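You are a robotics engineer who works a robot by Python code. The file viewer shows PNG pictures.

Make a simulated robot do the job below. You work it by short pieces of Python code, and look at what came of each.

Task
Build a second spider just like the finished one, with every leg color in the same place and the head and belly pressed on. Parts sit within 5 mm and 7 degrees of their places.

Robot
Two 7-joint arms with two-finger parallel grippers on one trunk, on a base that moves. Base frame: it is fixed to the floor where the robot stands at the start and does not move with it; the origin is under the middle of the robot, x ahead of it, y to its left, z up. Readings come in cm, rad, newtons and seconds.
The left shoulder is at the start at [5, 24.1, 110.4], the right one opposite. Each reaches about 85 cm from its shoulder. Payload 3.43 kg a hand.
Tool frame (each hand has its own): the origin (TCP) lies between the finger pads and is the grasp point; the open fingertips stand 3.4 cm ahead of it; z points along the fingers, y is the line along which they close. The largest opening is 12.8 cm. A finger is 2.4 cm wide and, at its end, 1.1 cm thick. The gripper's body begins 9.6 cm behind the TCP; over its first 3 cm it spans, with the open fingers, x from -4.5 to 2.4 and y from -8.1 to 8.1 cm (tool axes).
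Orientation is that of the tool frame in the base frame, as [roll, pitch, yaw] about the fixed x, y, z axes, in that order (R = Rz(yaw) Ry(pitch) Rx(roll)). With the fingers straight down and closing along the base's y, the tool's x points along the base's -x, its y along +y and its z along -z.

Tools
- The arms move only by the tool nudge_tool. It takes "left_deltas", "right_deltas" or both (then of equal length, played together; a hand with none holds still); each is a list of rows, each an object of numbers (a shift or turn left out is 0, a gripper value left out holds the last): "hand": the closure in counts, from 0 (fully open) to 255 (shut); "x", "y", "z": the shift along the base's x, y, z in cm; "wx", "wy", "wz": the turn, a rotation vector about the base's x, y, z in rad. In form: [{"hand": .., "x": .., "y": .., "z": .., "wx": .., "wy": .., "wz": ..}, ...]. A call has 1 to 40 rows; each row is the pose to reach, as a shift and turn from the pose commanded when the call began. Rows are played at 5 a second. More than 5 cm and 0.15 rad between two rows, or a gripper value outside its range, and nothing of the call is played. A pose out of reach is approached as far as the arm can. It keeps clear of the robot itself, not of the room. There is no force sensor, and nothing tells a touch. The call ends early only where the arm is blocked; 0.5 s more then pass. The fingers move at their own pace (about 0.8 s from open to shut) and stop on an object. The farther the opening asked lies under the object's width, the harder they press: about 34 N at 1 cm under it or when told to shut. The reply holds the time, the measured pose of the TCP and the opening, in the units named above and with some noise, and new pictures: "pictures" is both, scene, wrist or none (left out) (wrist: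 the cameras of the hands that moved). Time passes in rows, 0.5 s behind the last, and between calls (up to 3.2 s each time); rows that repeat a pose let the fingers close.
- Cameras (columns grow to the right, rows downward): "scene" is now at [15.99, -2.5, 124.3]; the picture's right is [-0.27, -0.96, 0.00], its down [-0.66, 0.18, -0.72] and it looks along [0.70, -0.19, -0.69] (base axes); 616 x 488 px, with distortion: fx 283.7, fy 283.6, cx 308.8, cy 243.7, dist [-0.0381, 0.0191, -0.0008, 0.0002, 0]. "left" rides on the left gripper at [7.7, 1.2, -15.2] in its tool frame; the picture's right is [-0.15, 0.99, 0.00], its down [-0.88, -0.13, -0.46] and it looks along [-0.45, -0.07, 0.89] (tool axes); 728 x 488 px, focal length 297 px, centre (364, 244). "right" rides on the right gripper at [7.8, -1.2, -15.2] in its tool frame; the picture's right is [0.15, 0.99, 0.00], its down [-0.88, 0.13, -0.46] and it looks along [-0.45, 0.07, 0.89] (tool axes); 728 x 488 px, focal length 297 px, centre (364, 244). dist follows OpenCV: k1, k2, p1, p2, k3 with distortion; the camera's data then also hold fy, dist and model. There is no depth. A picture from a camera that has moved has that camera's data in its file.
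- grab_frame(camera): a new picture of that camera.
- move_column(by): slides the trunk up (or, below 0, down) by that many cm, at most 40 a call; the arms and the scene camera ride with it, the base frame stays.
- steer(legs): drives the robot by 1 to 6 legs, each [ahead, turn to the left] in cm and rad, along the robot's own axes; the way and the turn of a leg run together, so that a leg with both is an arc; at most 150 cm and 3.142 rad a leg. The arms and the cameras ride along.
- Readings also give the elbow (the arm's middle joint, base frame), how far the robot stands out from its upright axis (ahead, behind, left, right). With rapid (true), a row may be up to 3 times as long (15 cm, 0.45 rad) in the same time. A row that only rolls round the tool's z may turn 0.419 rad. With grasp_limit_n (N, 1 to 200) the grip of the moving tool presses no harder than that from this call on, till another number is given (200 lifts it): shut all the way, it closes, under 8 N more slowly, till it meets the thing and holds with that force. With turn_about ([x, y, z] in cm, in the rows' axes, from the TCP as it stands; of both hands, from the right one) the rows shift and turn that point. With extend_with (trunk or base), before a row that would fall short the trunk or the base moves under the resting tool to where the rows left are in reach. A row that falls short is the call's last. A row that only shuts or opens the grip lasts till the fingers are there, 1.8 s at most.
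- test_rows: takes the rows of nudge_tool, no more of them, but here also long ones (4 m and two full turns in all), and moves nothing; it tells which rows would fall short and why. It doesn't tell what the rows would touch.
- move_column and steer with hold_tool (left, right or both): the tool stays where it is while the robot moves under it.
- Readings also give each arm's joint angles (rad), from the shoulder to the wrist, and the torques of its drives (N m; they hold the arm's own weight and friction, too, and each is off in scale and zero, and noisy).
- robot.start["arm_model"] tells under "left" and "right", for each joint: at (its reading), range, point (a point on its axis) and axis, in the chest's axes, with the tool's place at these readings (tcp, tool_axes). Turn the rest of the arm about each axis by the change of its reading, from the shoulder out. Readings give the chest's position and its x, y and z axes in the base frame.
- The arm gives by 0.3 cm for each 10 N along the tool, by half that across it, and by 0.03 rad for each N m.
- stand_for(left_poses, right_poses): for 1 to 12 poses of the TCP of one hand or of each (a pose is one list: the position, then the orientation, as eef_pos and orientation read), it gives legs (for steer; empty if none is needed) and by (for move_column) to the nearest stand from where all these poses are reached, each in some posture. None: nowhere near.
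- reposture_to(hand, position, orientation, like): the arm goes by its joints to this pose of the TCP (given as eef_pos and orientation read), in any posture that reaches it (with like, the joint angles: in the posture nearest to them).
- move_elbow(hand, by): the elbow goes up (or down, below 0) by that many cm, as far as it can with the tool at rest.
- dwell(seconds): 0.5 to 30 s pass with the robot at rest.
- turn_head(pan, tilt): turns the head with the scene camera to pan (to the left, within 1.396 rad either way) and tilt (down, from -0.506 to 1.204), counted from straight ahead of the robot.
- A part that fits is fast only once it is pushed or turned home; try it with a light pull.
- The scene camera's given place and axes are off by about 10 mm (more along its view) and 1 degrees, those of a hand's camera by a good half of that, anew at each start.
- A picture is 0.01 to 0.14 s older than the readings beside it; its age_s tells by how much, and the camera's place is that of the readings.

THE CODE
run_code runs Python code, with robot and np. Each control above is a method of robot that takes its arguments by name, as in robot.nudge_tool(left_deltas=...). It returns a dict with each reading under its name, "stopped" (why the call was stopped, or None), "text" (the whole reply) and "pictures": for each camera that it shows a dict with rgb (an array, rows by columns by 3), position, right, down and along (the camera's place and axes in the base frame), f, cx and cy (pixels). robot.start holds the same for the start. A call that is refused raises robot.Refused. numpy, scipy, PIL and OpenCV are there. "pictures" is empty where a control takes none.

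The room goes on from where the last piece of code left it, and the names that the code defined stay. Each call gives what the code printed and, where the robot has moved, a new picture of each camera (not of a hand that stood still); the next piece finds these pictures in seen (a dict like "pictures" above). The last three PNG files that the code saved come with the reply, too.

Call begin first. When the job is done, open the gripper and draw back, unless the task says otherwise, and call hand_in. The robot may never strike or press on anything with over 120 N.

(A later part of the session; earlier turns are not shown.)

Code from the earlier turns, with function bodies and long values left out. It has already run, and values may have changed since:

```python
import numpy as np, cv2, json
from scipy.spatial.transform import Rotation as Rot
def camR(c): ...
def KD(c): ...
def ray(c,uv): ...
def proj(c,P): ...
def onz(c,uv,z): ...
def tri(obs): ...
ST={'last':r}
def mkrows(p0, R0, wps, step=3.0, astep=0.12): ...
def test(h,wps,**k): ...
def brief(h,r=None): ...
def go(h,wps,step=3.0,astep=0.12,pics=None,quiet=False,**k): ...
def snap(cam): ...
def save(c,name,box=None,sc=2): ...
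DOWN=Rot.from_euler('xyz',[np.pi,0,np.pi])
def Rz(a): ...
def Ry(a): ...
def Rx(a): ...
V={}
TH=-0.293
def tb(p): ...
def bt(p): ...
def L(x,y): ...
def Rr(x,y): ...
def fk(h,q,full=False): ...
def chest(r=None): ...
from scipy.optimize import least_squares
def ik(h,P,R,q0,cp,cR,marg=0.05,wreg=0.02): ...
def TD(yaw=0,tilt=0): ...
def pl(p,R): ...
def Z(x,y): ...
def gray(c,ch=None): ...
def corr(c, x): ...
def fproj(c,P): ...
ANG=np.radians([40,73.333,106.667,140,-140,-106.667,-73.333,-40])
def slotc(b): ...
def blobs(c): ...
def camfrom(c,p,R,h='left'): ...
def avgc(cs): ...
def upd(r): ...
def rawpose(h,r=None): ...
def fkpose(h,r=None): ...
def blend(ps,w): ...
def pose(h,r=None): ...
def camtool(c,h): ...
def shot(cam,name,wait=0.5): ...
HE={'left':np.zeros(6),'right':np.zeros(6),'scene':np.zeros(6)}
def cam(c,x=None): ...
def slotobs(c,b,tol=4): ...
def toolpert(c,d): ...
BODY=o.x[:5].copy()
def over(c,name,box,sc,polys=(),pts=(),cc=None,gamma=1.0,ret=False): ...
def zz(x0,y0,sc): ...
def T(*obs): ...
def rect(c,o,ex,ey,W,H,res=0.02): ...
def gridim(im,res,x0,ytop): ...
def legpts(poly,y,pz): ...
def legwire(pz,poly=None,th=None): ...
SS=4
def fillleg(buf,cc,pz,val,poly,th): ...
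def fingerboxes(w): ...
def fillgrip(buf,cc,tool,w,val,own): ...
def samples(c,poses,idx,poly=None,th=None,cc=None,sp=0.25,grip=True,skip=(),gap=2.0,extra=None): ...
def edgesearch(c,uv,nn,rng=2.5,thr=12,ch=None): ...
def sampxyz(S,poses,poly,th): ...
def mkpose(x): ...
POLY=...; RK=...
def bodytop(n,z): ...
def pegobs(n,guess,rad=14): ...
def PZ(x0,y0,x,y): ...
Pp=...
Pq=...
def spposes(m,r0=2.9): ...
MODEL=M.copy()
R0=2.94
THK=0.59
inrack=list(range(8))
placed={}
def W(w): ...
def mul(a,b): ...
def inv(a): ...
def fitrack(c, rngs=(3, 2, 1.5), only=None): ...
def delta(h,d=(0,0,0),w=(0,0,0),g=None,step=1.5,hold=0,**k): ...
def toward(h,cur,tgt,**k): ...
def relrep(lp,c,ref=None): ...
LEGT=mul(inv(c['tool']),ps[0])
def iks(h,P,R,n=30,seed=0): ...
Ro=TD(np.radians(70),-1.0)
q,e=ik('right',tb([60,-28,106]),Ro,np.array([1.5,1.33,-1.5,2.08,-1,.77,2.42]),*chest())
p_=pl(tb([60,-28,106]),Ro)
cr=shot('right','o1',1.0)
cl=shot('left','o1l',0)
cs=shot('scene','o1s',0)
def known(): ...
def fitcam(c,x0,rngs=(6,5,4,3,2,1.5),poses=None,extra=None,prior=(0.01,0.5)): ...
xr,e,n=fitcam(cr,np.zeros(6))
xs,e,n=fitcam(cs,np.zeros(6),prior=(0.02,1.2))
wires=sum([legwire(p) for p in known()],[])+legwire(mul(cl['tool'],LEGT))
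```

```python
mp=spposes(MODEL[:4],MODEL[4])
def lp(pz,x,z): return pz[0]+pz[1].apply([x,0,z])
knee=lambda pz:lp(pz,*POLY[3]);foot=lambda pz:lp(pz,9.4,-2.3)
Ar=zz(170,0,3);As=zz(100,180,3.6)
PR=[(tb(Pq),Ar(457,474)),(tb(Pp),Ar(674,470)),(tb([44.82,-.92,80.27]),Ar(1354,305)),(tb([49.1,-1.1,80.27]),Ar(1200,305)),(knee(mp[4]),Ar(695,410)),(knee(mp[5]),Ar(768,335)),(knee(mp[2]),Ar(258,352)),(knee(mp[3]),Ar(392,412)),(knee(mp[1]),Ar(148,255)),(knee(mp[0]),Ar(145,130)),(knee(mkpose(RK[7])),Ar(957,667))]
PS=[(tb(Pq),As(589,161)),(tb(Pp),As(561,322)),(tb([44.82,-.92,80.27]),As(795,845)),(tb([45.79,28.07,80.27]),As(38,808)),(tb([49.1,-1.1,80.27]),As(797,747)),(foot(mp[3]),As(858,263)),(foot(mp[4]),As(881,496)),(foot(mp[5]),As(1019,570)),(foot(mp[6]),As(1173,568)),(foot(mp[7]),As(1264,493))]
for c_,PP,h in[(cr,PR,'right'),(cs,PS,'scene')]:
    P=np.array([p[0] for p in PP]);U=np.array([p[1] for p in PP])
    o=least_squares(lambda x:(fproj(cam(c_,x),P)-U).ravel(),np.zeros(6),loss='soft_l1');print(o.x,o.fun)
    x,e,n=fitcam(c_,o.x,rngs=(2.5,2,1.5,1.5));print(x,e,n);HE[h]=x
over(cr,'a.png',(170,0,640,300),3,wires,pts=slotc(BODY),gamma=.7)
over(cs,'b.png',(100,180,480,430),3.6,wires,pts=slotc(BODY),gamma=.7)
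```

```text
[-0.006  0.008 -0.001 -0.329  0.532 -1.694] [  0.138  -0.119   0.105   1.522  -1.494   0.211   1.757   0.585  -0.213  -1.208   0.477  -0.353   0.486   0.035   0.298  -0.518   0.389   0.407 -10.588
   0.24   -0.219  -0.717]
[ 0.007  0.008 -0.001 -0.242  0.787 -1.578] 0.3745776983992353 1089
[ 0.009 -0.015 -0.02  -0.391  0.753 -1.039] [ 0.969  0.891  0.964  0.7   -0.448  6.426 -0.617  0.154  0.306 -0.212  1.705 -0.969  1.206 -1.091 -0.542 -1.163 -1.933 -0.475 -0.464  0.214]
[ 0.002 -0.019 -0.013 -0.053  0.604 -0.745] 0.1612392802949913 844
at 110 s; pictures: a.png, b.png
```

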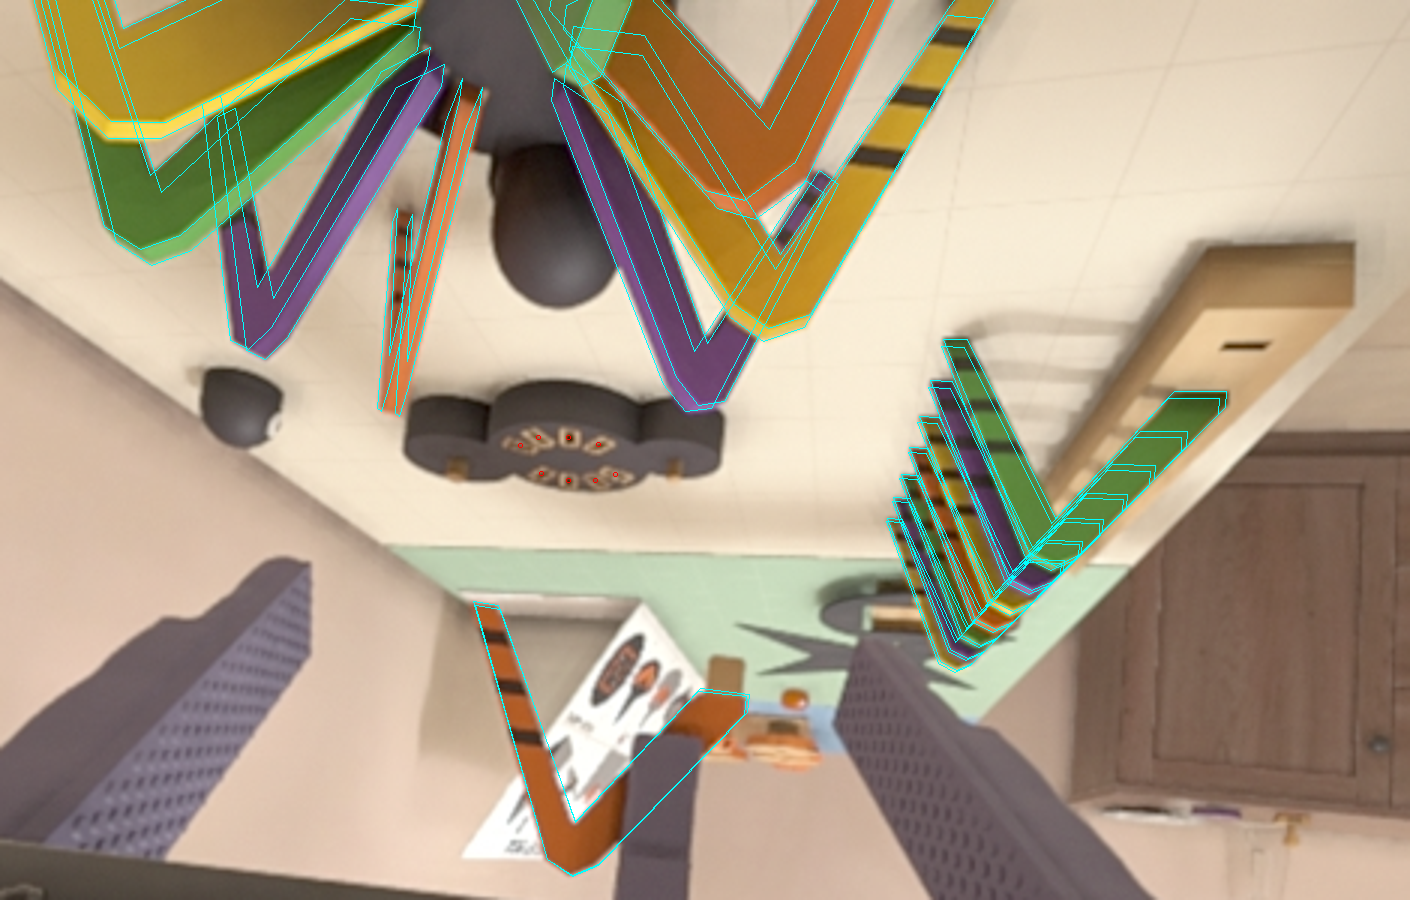

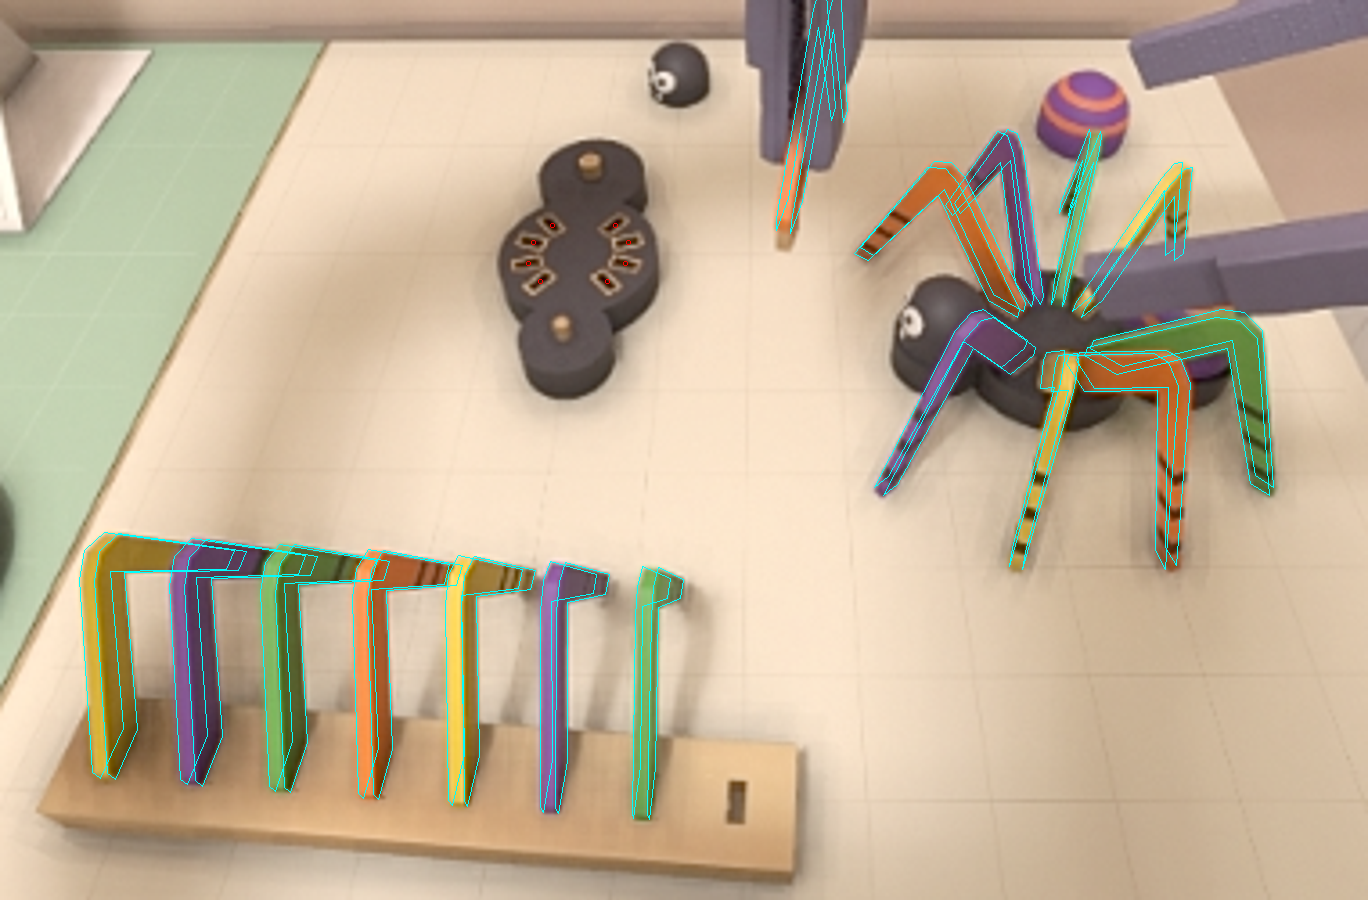

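```python
HV=[]
def trio(n,wait=0.8):
    a=shot('left',n+'l',wait);b=shot('right',n+'r',0);s_=shot('scene',n+'s',0);return a,b,s_
HV.append((cl,cr,cs))
for n,p,a in [('o2',[74,-2,100],-15),('o3',[71,-1,100],30),('o4',[69,0,100],72),('o5',[69,0,100],110)]:
    go('left',[(tb(p),TD(np.radians(a)),None)],quiet=True);HV.append(trio(n))
ims=[];ims2=[]
for a,b_,s_ in HV[1:]:
    lg=mul(a['tool'],LEGT);uv=fproj(cam(b_),lp(lg,3.5,2)).astype(int);ims.append(over(b_,'',(uv[0]-60,uv[1]-60,uv[0]+60,uv[1]+60),3,legwire(lg),gamma=.7,ret=True)[::-1,::-1])
    uv=fproj(cam(s_),lp(lg,3.5,2)).astype(int);ims2.append(over(s_,'',(uv[0]-45,uv[1]-45,uv[0]+45,uv[1]+45),4,legwire(lg),gamma=.7,ret=True))
save(np.vstack([np.hstack(ims),np.hstack(ims2)]),'a.png',sc=1)
a,b_,s_=HV[1];lg=mul(a['tool'],LEGT)
im=rect(b_,lg[0]+lg[1].apply([-2.5,-0.3,3]),lg[1].apply([1,0,0]),lg[1].apply([0,0,-1]),6,6,0.008)
save(gridim((255*(im/255.)**.7).astype(np.uint8),0.008,-2.5,3),'b.png',sc=1)
```

```text
at 119 s; pictures: scene, left, a.png, b.png
```

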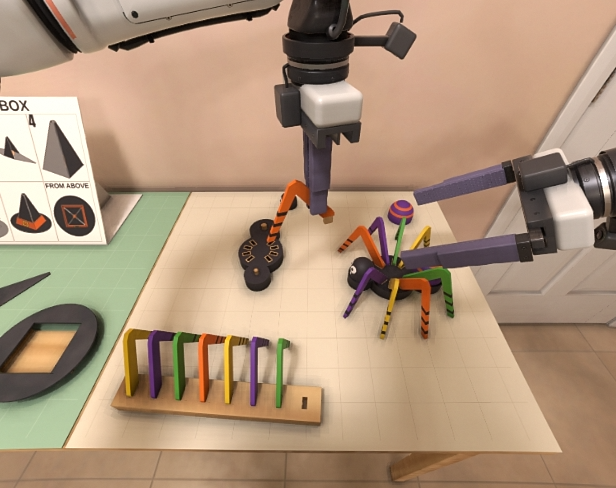

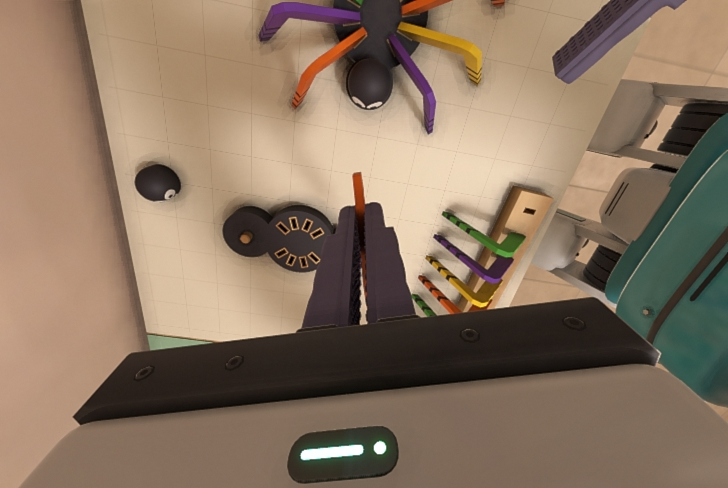

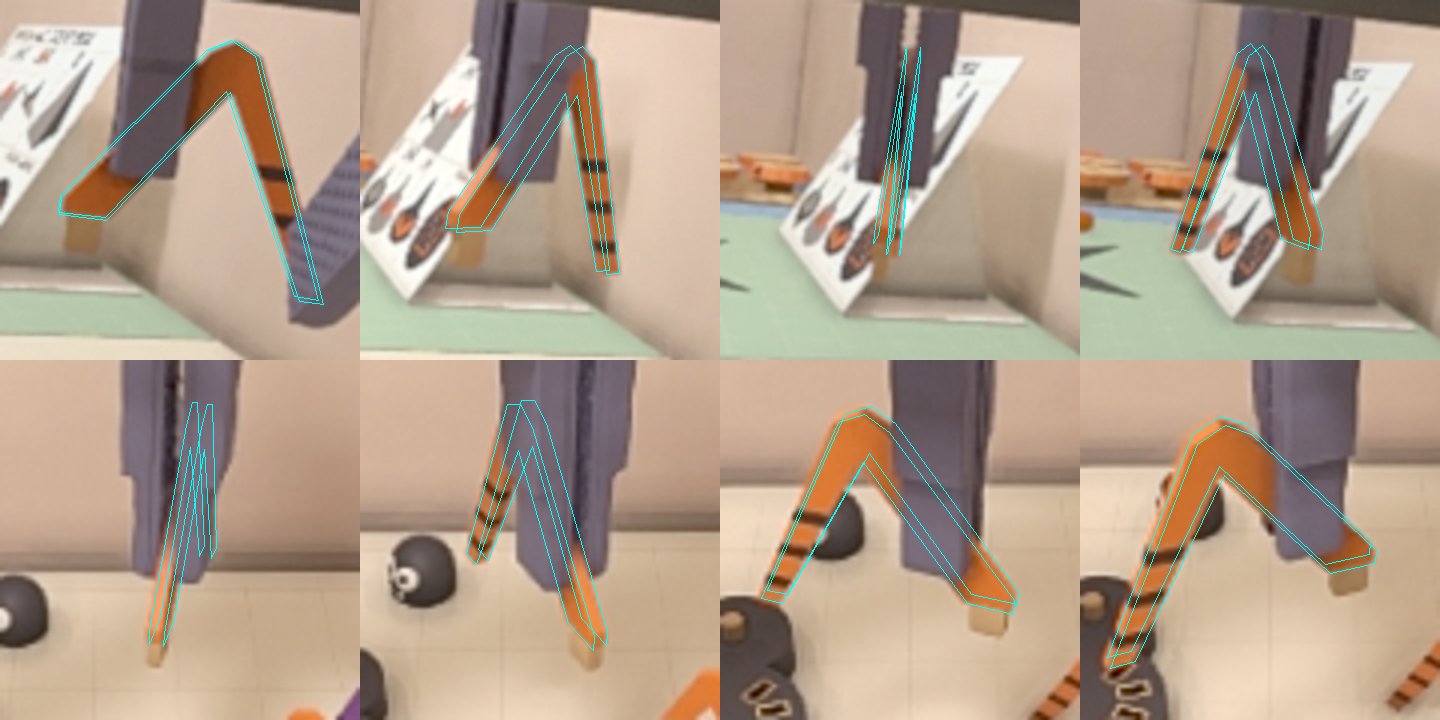

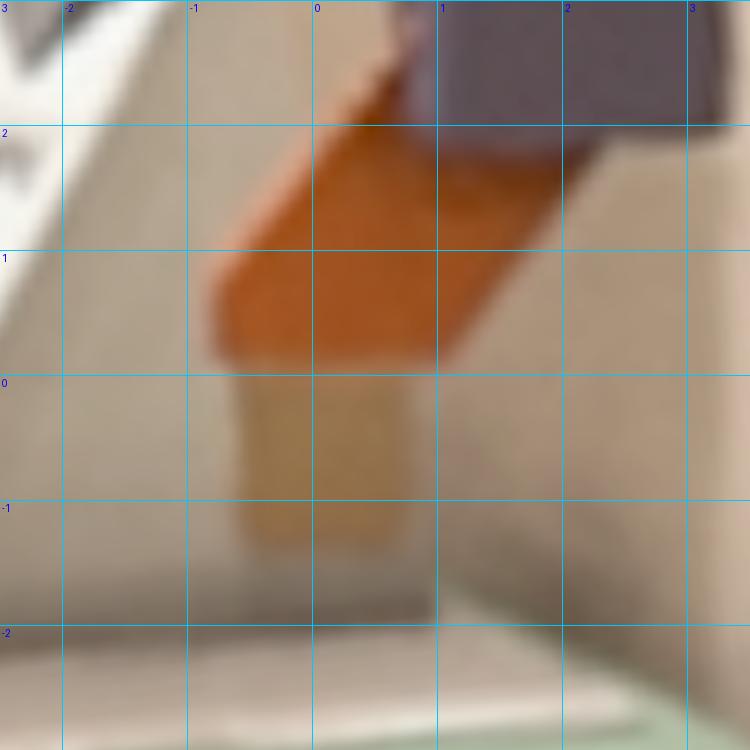

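```python
def pert(pz,x): return mul(pz,(np.array(x[:3]),Rot.from_rotvec(x[3:6])))
def lmask(tool,w):
    def ex(buf,cc): fillgrip(buf,cc,tool,w,255,None)
    return ex
def rmask(c):
    def ex(buf,cc): fillgrip(buf,cc,c['tool'],12.8,255,None)
    return ex
def heldsamples(c,lg,ltool,w,rg,sk=(8,)):
    if c['cam']=='left':
        def ex(buf,cc): pass
        S=samples(c,[lg],[0],skip=sk,gap=1.5)
    else: S=samples(c,[lg],[0],skip=sk,extra=lmask(ltool,w),gap=1.5)
    if len(S)==0: return S,np.zeros((0,2))
    e,ok=edgesearch(c,S[:,6:8],S[:,8:10],rng=rg);return S[ok],e[ok]
x=np.zeros(6+3*len(HV))
for rg in(3,2,1.5,1.5):
    D=[]
    for i,(a,b_,s_) in enumerate(HV):
        lt=(a['tool'][0]+x[6+3*i:9+3*i],a['tool'][1])
        for c_ in(a,b_,s_):
            lg=mul(a['tool'] if c_ is a else lt,pert(LEGT,x));D.append((i,c_,*heldsamples(c_,lg,lt,.46,rg)))
    def f(x):
        out=[]
        for i,c_,S,e in D:
            if len(S)==0: continue
            a=HV[i][0];lt=a['tool'] if c_ is a else (a['tool'][0]+x[6+3*i:9+3*i],a['tool'][1])
            out.append(((fproj(cam(c_),sampxyz(S,[mul(lt,pert(LEGT,x))],POLY,THK))-e)*S[:,8:10]).sum(1)/0.4)
        return np.concatenate(out+[x[6:]/0.03])
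    o=least_squares(f,x,loss='soft_l1');x=o.x
print([len(d[2]) for d in D]);print(x[:3],np.degrees(x[3:6]),x[6:].reshape(-1,3),np.median(abs(o.fun))*.4)
LT1=pert(LEGT,x);print('leg in tool',LT1[0],np.degrees((LT1[1]*DOWN).as_rotvec()),'was',LEGT[0],np.degrees((LEGT[1]*DOWN).as_rotvec()))
ims=[over(h_[0],'',(340,160,390,330),6,legwire(mul(h_[0]['tool'],LT1)),gamma=.7,ret=True) for h_ in(HV[0],HV[3])]+[over(h_[0],'',(340,160,390,330),6,gamma=.7,ret=True) for h_ in(HV[0],HV[3])]
save(np.hstack(ims),'a.png',sc=1)
```

```text
[15, 226, 9, 15, 78, 8, 15, 71, 27, 15, 24, 70, 15, 55, 62]
[0.141 0.067 0.024] [-0.257  0.088 -0.023] [[-0.027  0.049  0.037]
 [ 0.099  0.053 -0.009]
 [-0.011 -0.024  0.011]
 [ 0.03   0.017 -0.017]
 [ 0.096  0.011 -0.009]] 0.17903821557046365
leg in tool [1.781 0.034 5.344] [0.159 0.039 0.002] was [ 1.922 -0.033  5.369] [-0.097 -0.05  -0.021]
at 119 s; pictures: a.png
```

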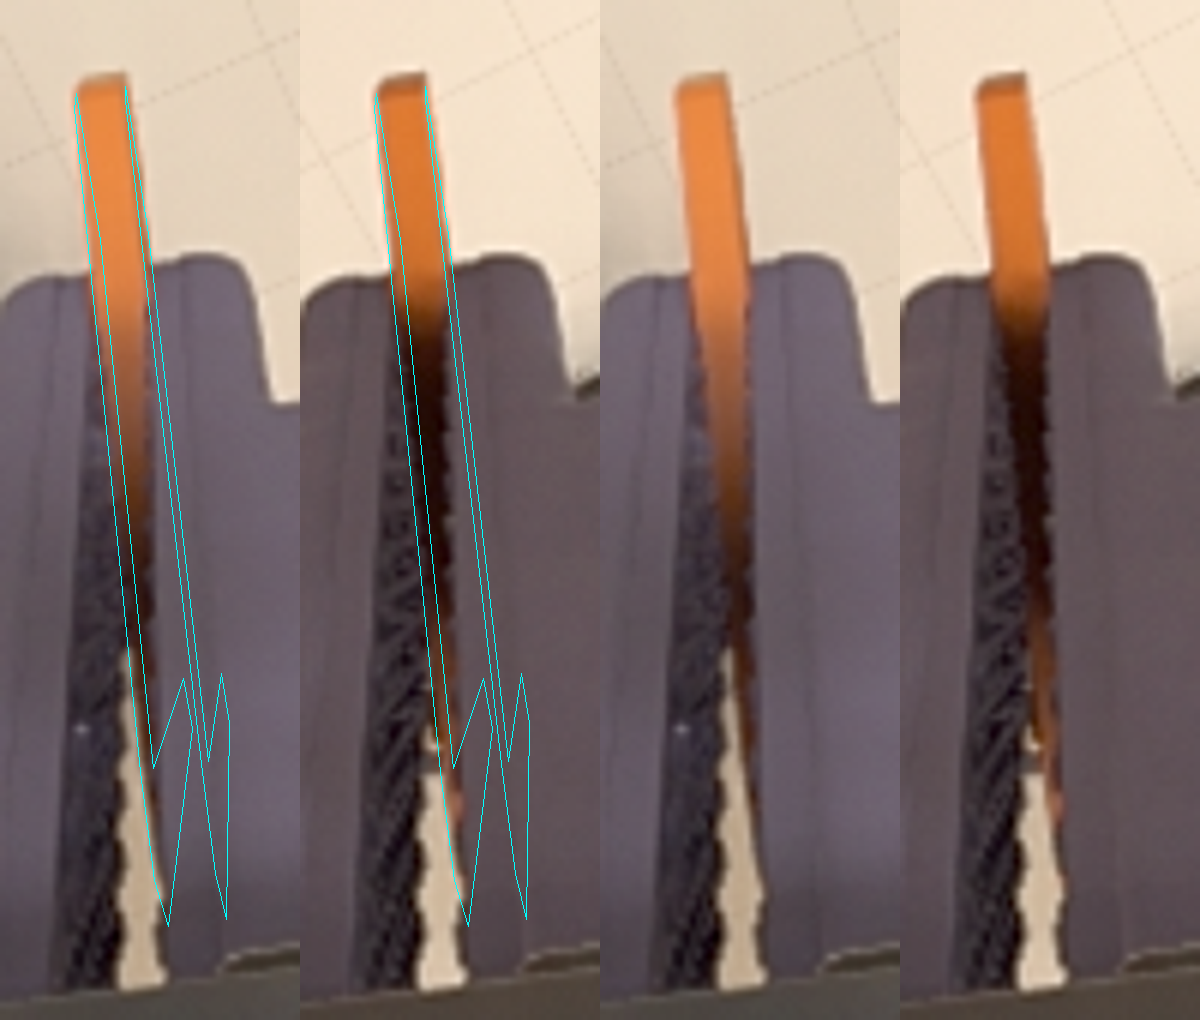

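```python
LEGT=(np.array([1.92,0.034,5.37]),Rx(np.radians(0.1))*DOWN.inv())
BP=np.array([4.52,-5.97,2.47,6.68,3.25,2.903,0.79,0.395]) # R, head c, head r, belly c, belly r, slot r, rim half length, rim half width
def bframe(b): return tb(b[:3]),Rz(TH+b[3])
def bfeat(bp):
    P=[];N=[];K=[]
    circ=[(0,bp[0]),(bp[1],bp[2]),(bp[3],bp[4])];nom=[(0,4.52),(-5.97,2.47),(6.68,3.25)]
    for i,(c0,r0) in enumerate(circ):
        a=np.linspace(0,2*np.pi,int(nom[i][1]*36),endpoint=False);n=np.c_[np.cos(a),np.sin(a),0*a];pn=n*nom[i][1]+[nom[i][0],0,0]
        ok=np.all([np.hypot(pn[:,0]-nom[j][0],pn[:,1])>nom[j][1]+.35 for j in range(3) if j!=i],0)
        P+=list(n[ok]*r0+[c0,0,0]);N+=list(n[ok]);K+=[-1]*ok.sum()
    for k,a in enumerate(ANG):
        R=Rz(a)
        for sg in(-1,1):
            for t in np.linspace(-.5,.5,7): P.append(R.apply([bp[5]+t,sg*bp[7],0]));N.append(R.apply([0,sg,0]));K.append(k)
            for t in np.linspace(-.15,.15,3): P.append(R.apply([bp[5]+sg*bp[6],t,0]));N.append(R.apply([sg,0,0]));K.append(k)
    return np.array(P),np.array(N),np.array(K)
def ridge(c,uv,nn,rng):
    if '_f' not in c: c['_f']=c['rgb'].astype(np.float32)
    im=c['_f'][...,0];ts=np.arange(-rng-1.5,rng+1.51,0.25);tg=np.c_[-nn[:,1],nn[:,0]];pr=0
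    for o_ in(-.6,0,.6):
        G=(uv[:,None]+ts[None,:,None]*nn[:,None]+o_*tg[:,None]).astype(np.float32);pr=pr+cv2.remap(im,G[...,0],G[...,1],cv2.INTER_CUBIC)/3
    g=pr[:,5:-5]-(pr[:,10:]+pr[:,:-10])/2;tt=ts[5:-5];k=np.argmax(g[:,1:-1],1)+1;ar=np.arange(len(k))
    a,b_,c_=g[ar,k-1],g[ar,k],g[ar,k+1];t=tt[k]+.25*np.clip(0.5*(a-c_)/np.minimum(a-2*b_+c_,-1e-6),-1,1)
    return uv+t[:,None]*nn,(b_>8)&(abs(t)<rng)
def slotpose(b,k): 
    a=b[3]+ANG[k];return mkpose([b[0]+R0*np.cos(a),b[1]+R0*np.sin(a),b[2],a,0,0])
def bodyobs(c,b,rg,held=None,bp=None,filled=None,extra=None):
    cc=cam(c);P,N,K=bfeat(BP if bp is None else bp);p,R=bframe(b);Pw=p+R.apply(P);Nw=R.apply(N)
    filled=list(placed) if filled is None else filled
    H,Wd=c['rgb'].shape[:2];buf=np.zeros((H*SS,Wd*SS),np.uint8)
    for pz in [slotpose(b,k) for k in filled]+([held] if held else []): fillleg(buf,cc,pz,255,POLY,THK)
    if held: fillleg(buf,cc,held,255,np.array([(-.73,0),(-.73,-1.5),(.67,-1.5),(.67,0)]),THK)
    fillgrip(buf,cc,c['tool'],c['rd'][c['cam']+'_gripper_width'] if 'rd' in c else 12.8,255,c['cam'])
    if extra: extra(buf,cc)
    m=cv2.dilate(buf[::SS,::SS],np.ones((7,7),np.uint8));uv=fproj(cc,Pw)
    q=np.round(uv).astype(int);ok=(q[:,0]>4)&(q[:,0]<Wd-5)&(q[:,1]>4)&(q[:,1]<H-5);ok[ok]&=m[q[ok,1],q[ok,0]]==0
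    ok&=(K>=0)|(((cc['position']-Pw)*Nw).sum(1)<-0.3);ok&=~np.isin(K,filled)
    tg=fproj(cc,Pw+0.05*np.cross([0,0,1],Nw))-uv;tg/=np.linalg.norm(tg,axis=1)[:,None];nn=np.c_[tg[:,1],-tg[:,0]]
    nn*=np.sign(((fproj(cc,Pw+0.05*Nw)-uv)*nn).sum(1))[:,None]
    e1,o1=edgesearch(c,uv,nn,rg,thr=15,ch=lambda pr:pr.mean(2));e2,o2=ridge(c,uv,nn,min(rg,3.5))
    e=np.where((K<0)[:,None],e1,e2);ok&=np.where(K<0,o1,o2)
    return np.where(ok)[0],e[ok],nn[ok]
def bodyres(c,b,ob,bp=None,P=None):
    if P is None: P=bfeat(BP if bp is None else bp)[0]
    p,R=bframe(b);return ((fproj(cam(c),p+R.apply(P[ob[0]]))-ob[1])*ob[2]).sum(1)
def fitbody(c,b0,held=None,rngs=(3.5,2,1.5),zs=0.05,extra=None):
    b=np.array(b0[:4],float);P=bfeat(BP)[0]
    for rg in rngs:
        ob=bodyobs(c,b,rg,held,extra=extra);o=least_squares(lambda x:np.r_[bodyres(c,x,ob,P=P)/0.3,(x[2]-b0[2])/zs*4],b,loss='soft_l1');b=o.x
    return b,np.median(abs(o.fun))*.3,len(ob[0])
bv=['b0','b40','b75','b110','b145','b180','b215','b250','b285','c9','c6','c10']
bs=[fitbody(V[n],BODY)[0] for n in bv]
obs=[bodyobs(V[n],b_,1.5) for n,b_ in zip(bv,bs)]
def f(x):
    P=bfeat(x[:8])[0];B_=x[8:].reshape(-1,4)
    return np.concatenate([bodyres(V[n],b_,ob,P=P)/.3 for n,b_,ob in zip(bv,B_,obs)]+[(B_[:,2]-80.29)/.05*4])
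o=least_squares(f,np.r_[BP,np.ravel(bs)],loss='soft_l1');BP=o.x[:8];print(BP,np.median(abs(o.fun))*.3);print(o.x[8:].reshape(-1,4)*[1,1,1,57.3])
BODY=np.r_[o.x[8:].reshape(-1,4).mean(0),BP[5]];print(BODY)
```

```text
[ 4.581 -5.998  2.483  6.706  3.284  2.903  0.786  0.385] 0.06277462877778181
[[75.415 11.354 80.345  1.267]
 [75.417 11.377 80.399  1.236]
 [75.362 11.304 80.416  1.283]
 [75.397 11.365 80.313  1.331]
 [75.386 11.322 80.306  1.31 ]
 [75.401 11.338 80.276  1.204]
 [75.385 11.34  80.262  1.218]
 [75.379 11.335 80.252  1.175]
 [75.421 11.326 80.239  1.279]
 [75.419 11.295 80.296  1.247]
 [75.414 11.302 80.214  1.31 ]
 [75.367 11.274 80.287  1.258]]
[75.397 11.328 80.3    0.022  2.903]
at 119 s; pictures: none, as the robot has not moved
```

```python
CNT=[0]
def meas(k,wait=0.5,verbose=True,z0=None):
    global BODY
    CNT[0]+=1;c=shot('left','m%d'%CNT[0],wait);lg=mul(c['tool'],LEGT)
    b,e,n=fitbody(c,np.r_[BODY[:2],80.3,BODY[3]],held=lg,zs=0.1)
    sp=slotpose(b,k);rel=mul(inv(sp),lg);tip=rel[0]+rel[1].apply([0,0,-1.5])
    if verbose: print('body',b[:3],round(np.degrees(b[3]),2),'fit',round(e,2),n,'| leg-slot',rel[0],'tip',tip[:2],'deg',np.degrees(rel[1].as_rotvec()).round(2),'tq',ST['last']['left_joint torques'],'w',ST['last']['left_gripper_width'])
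    ST['m']=(c,b,sp,lg,rel);return ST['m']
def servo(k,dz,gain=1.0,step=1.0,**kw):
    c,b,sp,lg,rel=ST['m']
    tgt=mul((sp[0]+[0,0,dz],sp[1]),inv(LEGT));cur=c['tool']
    d=tgt[0]-cur[0];d[:2]*=gain
    delta('left',d,gain*(tgt[1]*cur[1].inv()).as_rotvec(),step=step);return meas(k,**kw)
def hover(k,dz):
    sp=slotpose(BODY,k);return mul((sp[0]+[0,0,dz],sp[1]),inv(LEGT))
def bodywire(b):
    p,R=bframe(b);out=[]
    for c0,r0 in[(0,BP[0]),(BP[1],BP[2]),(BP[3],BP[4])]:
        a=np.linspace(0,2*np.pi,60);out.append((p+R.apply(np.c_[c0+r0*np.cos(a),r0*np.sin(a),0*a]),'lime'))
    for a in ANG: out.append((p+(R*Rz(a)).apply([[BP[5]+x*BP[6],y*BP[7],0] for x,y in[(1,1),(1,-1),(-1,-1),(-1,1),(1,1)]]),'red'))
    return out
def show(name='a.png'):
    c,b,sp,lg,rel=ST['m'];a=over(c,'',(300,90,420,240),6,bodywire(b)+legwire(lg),gamma=.7,ret=True);b_=over(c,'',(300,90,420,240),6,gamma=.7,ret=True);save(np.hstack([a,b_]),name,sc=1)
k=3
h=hover(k,12);go('left',[(h[0],h[1],None)],quiet=True)
h=hover(k,5);go('left',[(h[0],h[1],None)],quiet=True,step=2)
meas(k);servo(k,3.5);servo(k,2.6);servo(k,2.0)
show()
```

```text
body [75.335 11.338 80.22 ] 1.3 fit 0.07 360 | leg-slot [-0.124  0.016  4.979] tip [-0.129  0.01 ] deg [-0.19  0.22  0.16] tq [10.79, -0.54, 5.74, -2.06, -0.18, -0.04, 0.06] w 0.46
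body [75.337 11.256 80.26 ] 1.22 fit 0.08 360 | leg-slot [ 0.04  -0.1    3.551] tip [ 0.034 -0.104] deg [-0.16  0.23  0.16] tq [11.01, -0.26, 5.8, -1.84, -0.15, -0.04, 0.05] w 0.46
body [75.321 11.314 80.236] 1.31 fit 0.08 346 | leg-slot [0.051 0.05  2.64 ] tip [0.056 0.055] deg [ 0.18 -0.18 -0.33] tq [10.73, -1.08, 5.67, -1.64, -0.15, -0.04, 0.06] w 0.46
body [75.34  11.365 80.248] 1.39 fit 0.06 338 | leg-slot [ 0.002 -0.021  1.957] tip [ 0.001 -0.023] deg [-0.07  0.01  0.01] tq [10.53, -0.06, 5.74, -1.57, -0.15, -0.05, 0.08] w 0.46
at 126 s; pictures: scene, left, a.png
```

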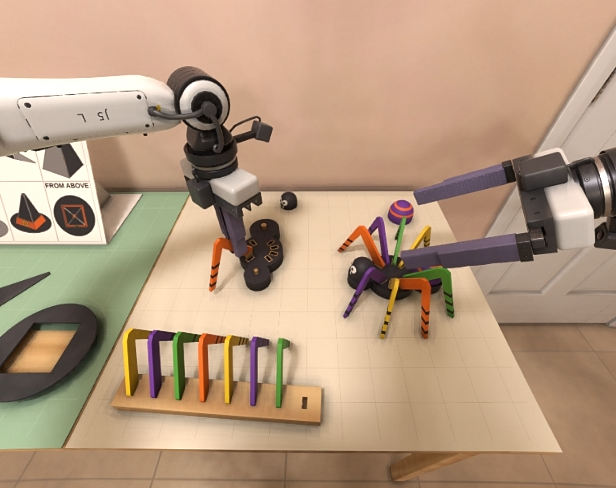

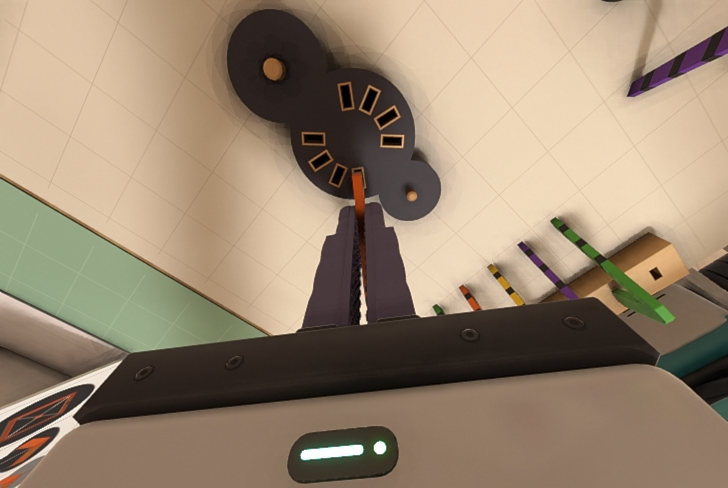

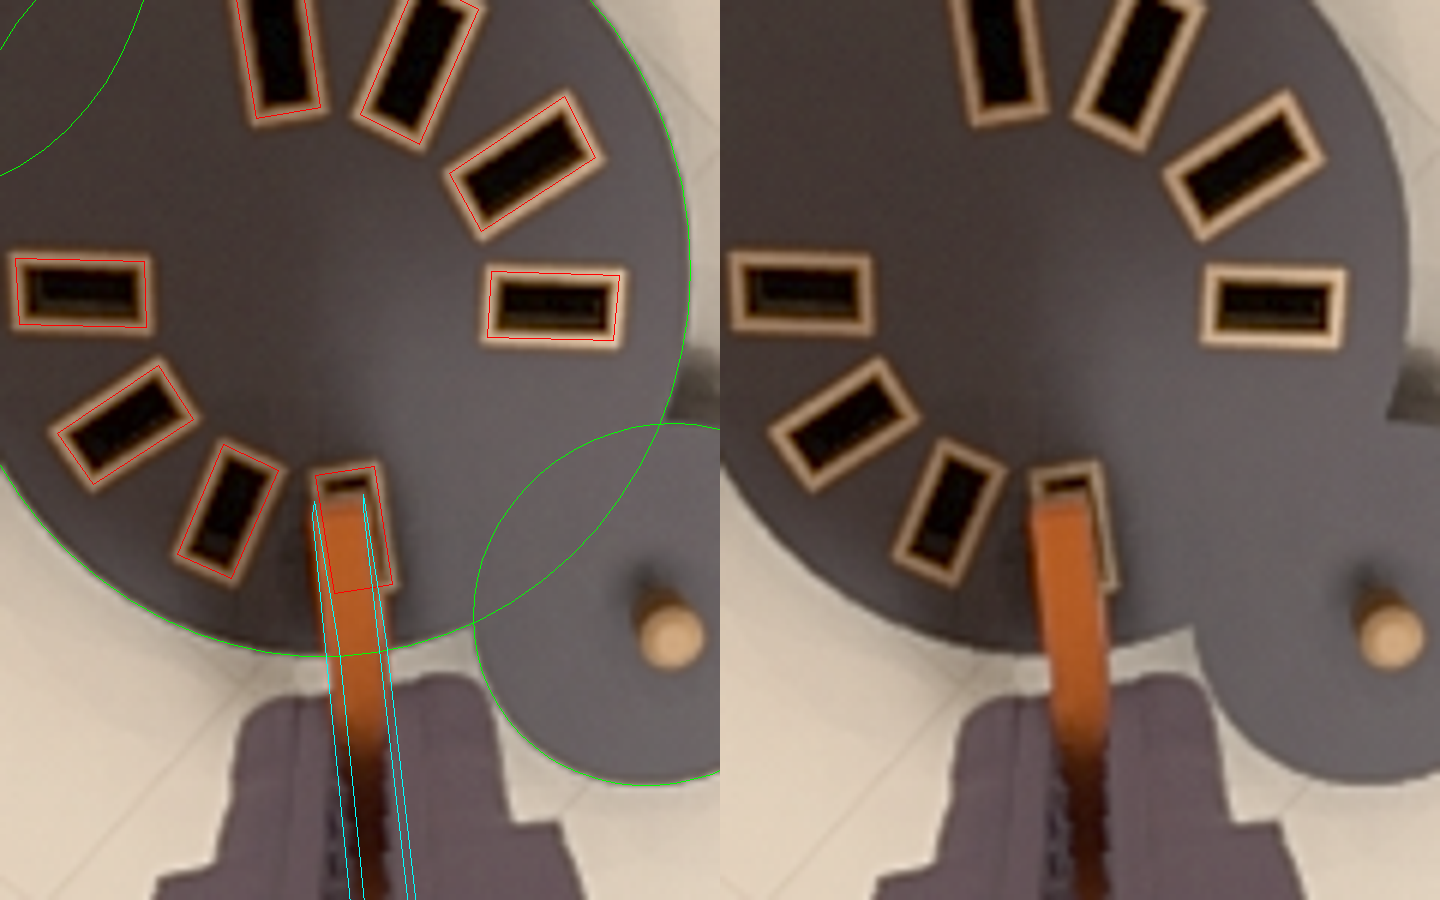

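```python
delta('left',(0,0,-0.75),step=0.25);meas(k)
if ST['m'][4][0][2]<1.35:
    delta('left',(0,0,-0.6),step=0.25);meas(k)
show()
```

```text
body [75.396 11.294 80.232] 1.26 fit 0.08 333 | leg-slot [-0.051  0.025  1.294] tip [-0.052  0.022] deg [-0.11  0.04  0.01] tq [10.55, -0.03, 5.67, -1.4, -0.14, -0.01, 0.05] w 0.46
body [75.399 11.277 80.202] 1.19 fit 0.09 326 | leg-slot [-0.072 -0.036  0.677] tip [-0.068 -0.035] deg [ 0.03 -0.15  0.04] tq [10.86, -0.36, 5.94, -1.83, -0.5, -0.47, 0.1] w 0.46
at 129 s; pictures: scene, left, a.png
```

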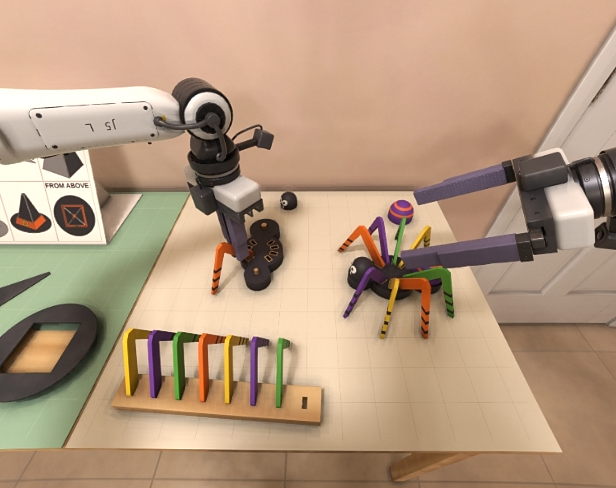

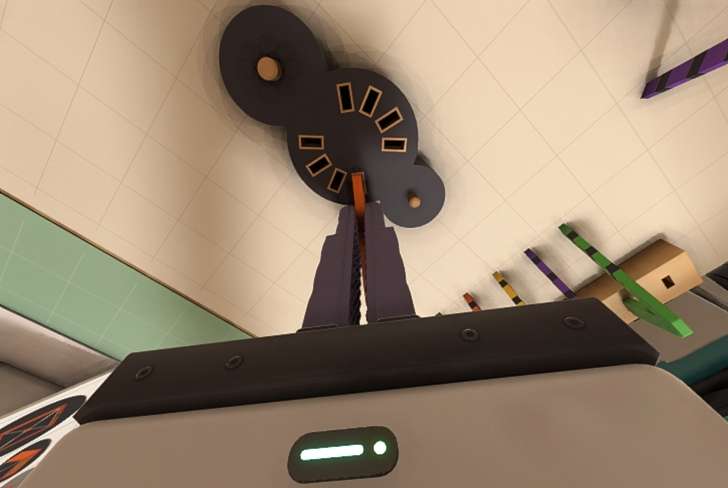

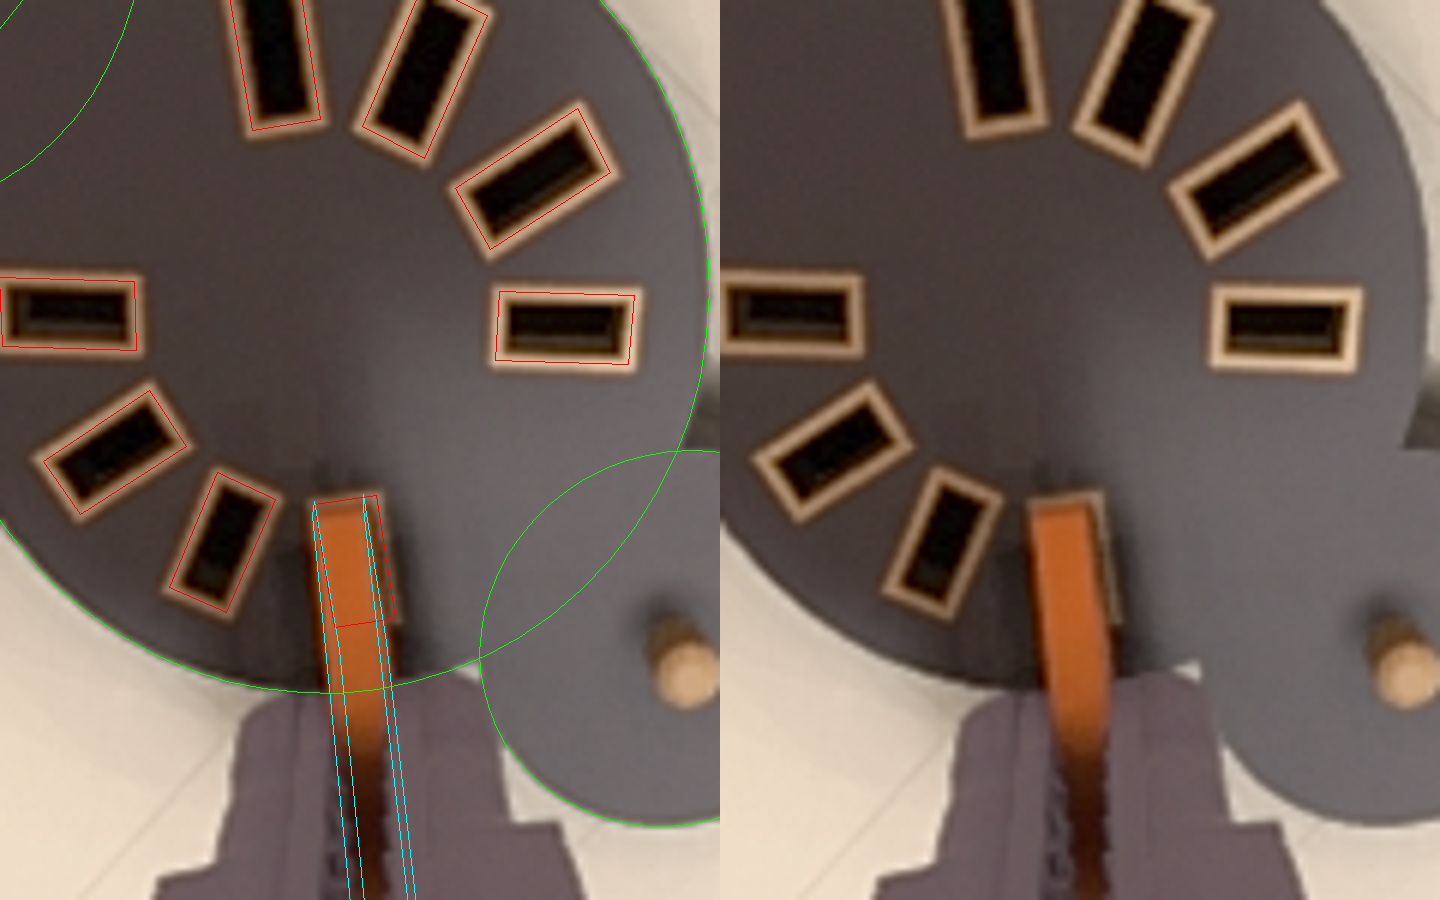

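```python
def force(h,tq0,pt=(1.9,0,6.5),r=None):
    r=r or ST['last'];cp,cR=chest(r);p,R,pts,ax=fk(h,r[h+'_joint angles'],True);P=p+R@np.array(pt)
    J=np.cross(ax,P-pts)/100;d=np.array(r[h+'_joint torques'])-tq0;w=1/np.array([.3,.45,.2,.3,.04,.04,.04])
    Jm=np.c_[J,ax];A=np.vstack([Jm*w[:,None],np.c_[np.zeros((3,3)),np.eye(3)/0.1]]);F=np.linalg.lstsq(A,np.r_[-d*w,0,0,0],rcond=None)[0]
    return bt(cR@F[:3]).round(1)   # force on the hand, table frame
TQ0=np.array([10.6,-0.3,5.72,-1.6,-0.15,-0.04,0.06])
print(force('left',TQ0))
for dz in(0.4,0.25,0.2):
    delta('left',(0,0,-dz),step=0.2);meas(k);print('  F',force('left',TQ0))
show()
```

```text
[-1.8  0.6  0.6]
body [75.465 11.328 80.186] 1.14 fit 0.09 317 | leg-slot [-0.07  -0.037  0.258] tip [-0.066 -0.036] deg [ 0.03 -0.13  0.14] tq [10.99, -0.86, 5.82, -1.88, -0.51, -0.4, 0.09] w 0.46
  F [-1.6  0.5  0.5]
body [75.512 11.271 80.252] 1.12 fit 0.08 316 | leg-slot [-0.064 -0.031 -0.008] tip [-0.063 -0.034] deg [-0.12 -0.04  0.17] tq [9.91, -0.49, 5.03, -1.14, -0.13, -0.06, 0.06] w 0.46
  F [0.  0.2 1.9]
body [75.509 11.399 80.302] 1.17 fit 0.08 316 | leg-slot [-0.071 -0.034 -0.005] tip [-0.067 -0.035] deg [-0.02 -0.14  0.16] tq [8.97, -0.38, 4.31, -1.45, -0.57, -0.88, 0.07] w 0.46
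  F [-2.9  1.6  6.3]
at 132 s; pictures: scene, left, a.png
```

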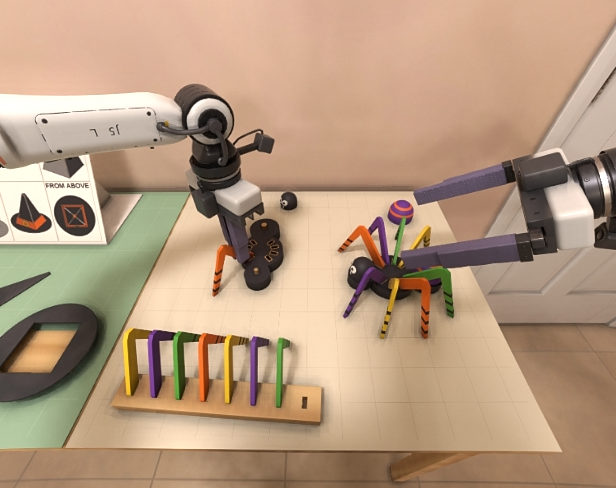

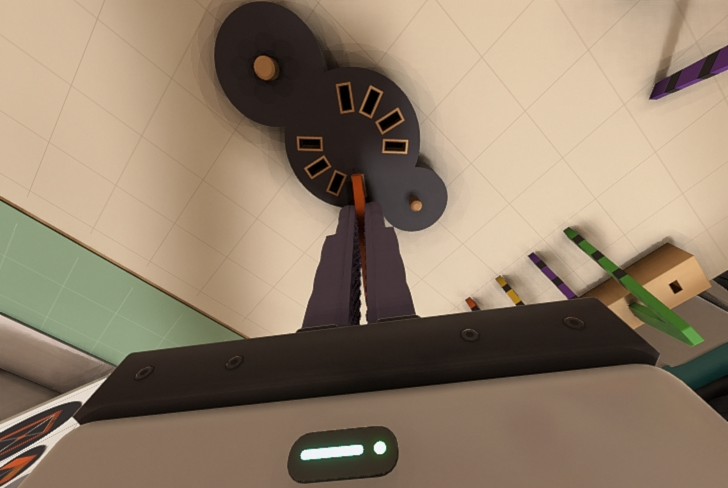

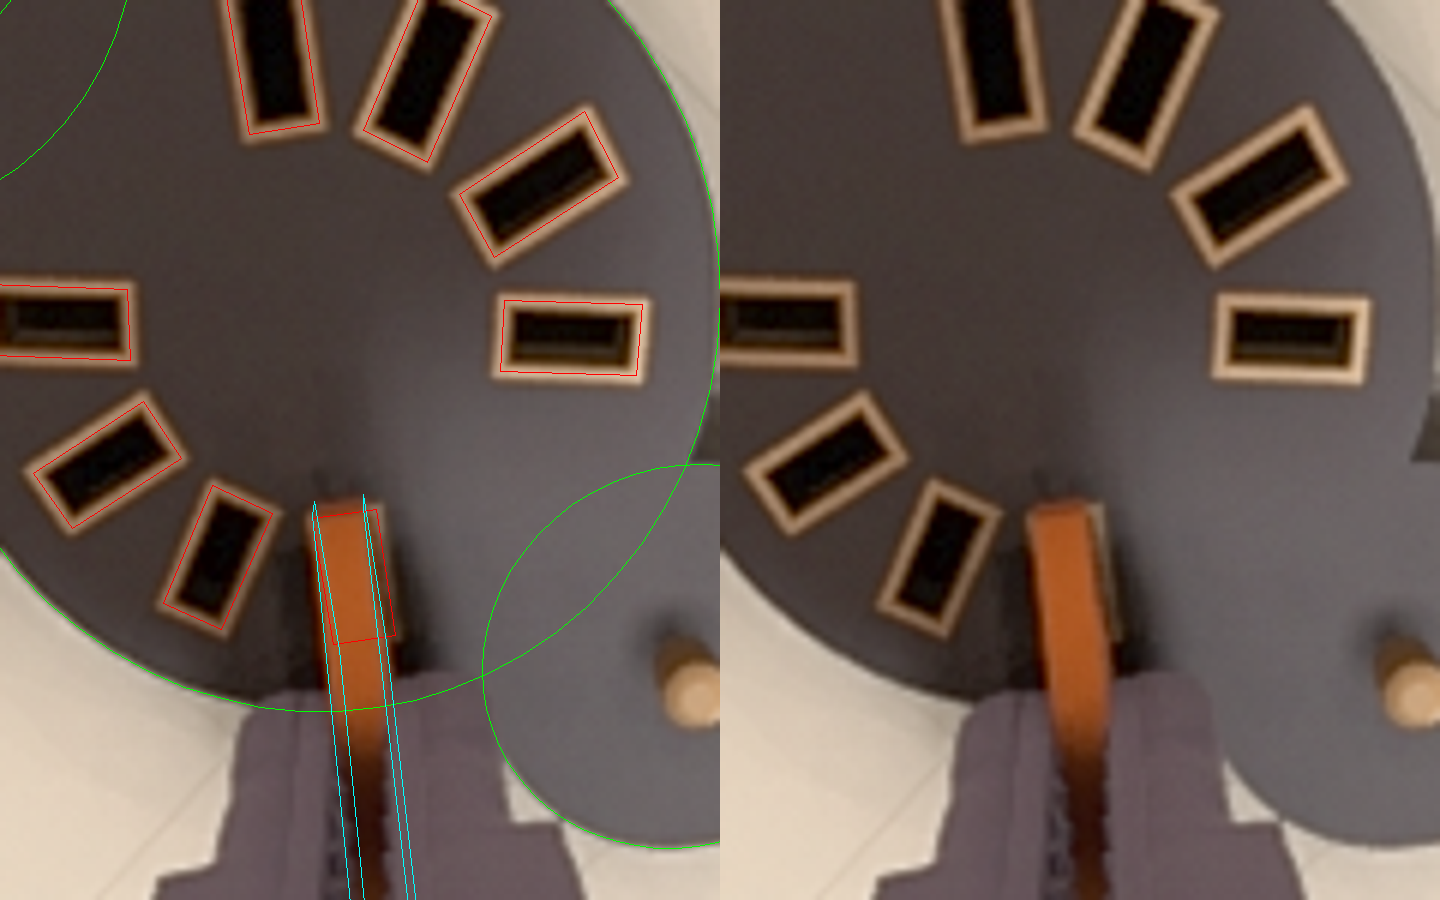

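```python
for dz in(0.2,0.15):
    delta('left',(0,0,-dz),step=0.2);meas(k);print('  F',force('left',TQ0))
for dz in(0.55,0.25,0.2):
    delta('left',(0,0,dz),step=0.2);meas(k);print('  F',force('left',TQ0),bt(ST['m'][0]['tool'][0]))
show()
cr=shot('right','tmp',0);save(cr['rgb'][::-1,::-1],'b.png',(728-440,488-210,728-280,488-110),8)
```

```text
body [75.506 11.325 80.303] 1.13 fit 0.08 319 | leg-slot [-0.072 -0.035 -0.007] tip [-0.069 -0.035] deg [ 0.02 -0.11  0.15] tq [7.93, -0.89, 3.67, -1.58, -0.71, -1.22, 0.08] w 0.46
  F [-4.1  2.4  9.4]
body [75.514 11.256 80.312] 1.12 fit 0.09 317 | leg-slot [-0.07  -0.032 -0.01 ] tip [-0.069 -0.036] deg [-0.16 -0.04  0.17] tq [7.17, -0.99, 3.13, -1.23, -0.41, -1.07, 0.05] w 0.46
  F [-3.1  2.6 10.6]
body [75.421 11.335 80.247] 1.17 fit 0.08 316 | leg-slot [-0.013  0.02   0.024] tip [-0.012  0.018] deg [-0.08 -0.01  0.17] tq [10.49, 0.02, 5.7, -1.33, -0.09, 0.05, 0.05] w 0.46
  F [ 0.4 -0.2 -0.1] [71.652 14.381 85.641]
body [75.39  11.274 80.259] 1.15 fit 0.09 319 | leg-slot [-0.012  0.01   0.266] tip [-0.012  0.009] deg [-0.07  0.01  0.18] tq [10.6, -0.5, 5.6, -1.54, -0.15, -0.06, 0.05] w 0.46
  F [-0.   0.1  0.3] [71.626 14.332 85.895]
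body [75.433 11.296 80.273] 1.18 fit 0.08 317 | leg-slot [-0.01   0.009  0.47 ] tip [-0.011  0.006] deg [-0.09  0.04  0.18] tq [10.68, 0.02, 5.82, -1.38, -0.16, -0.08, 0.06] w 0.46
  F [-0.   0.1 -0.1] [71.665 14.355 86.112]
at 138 s; pictures: scene, left, a.png, b.png
```

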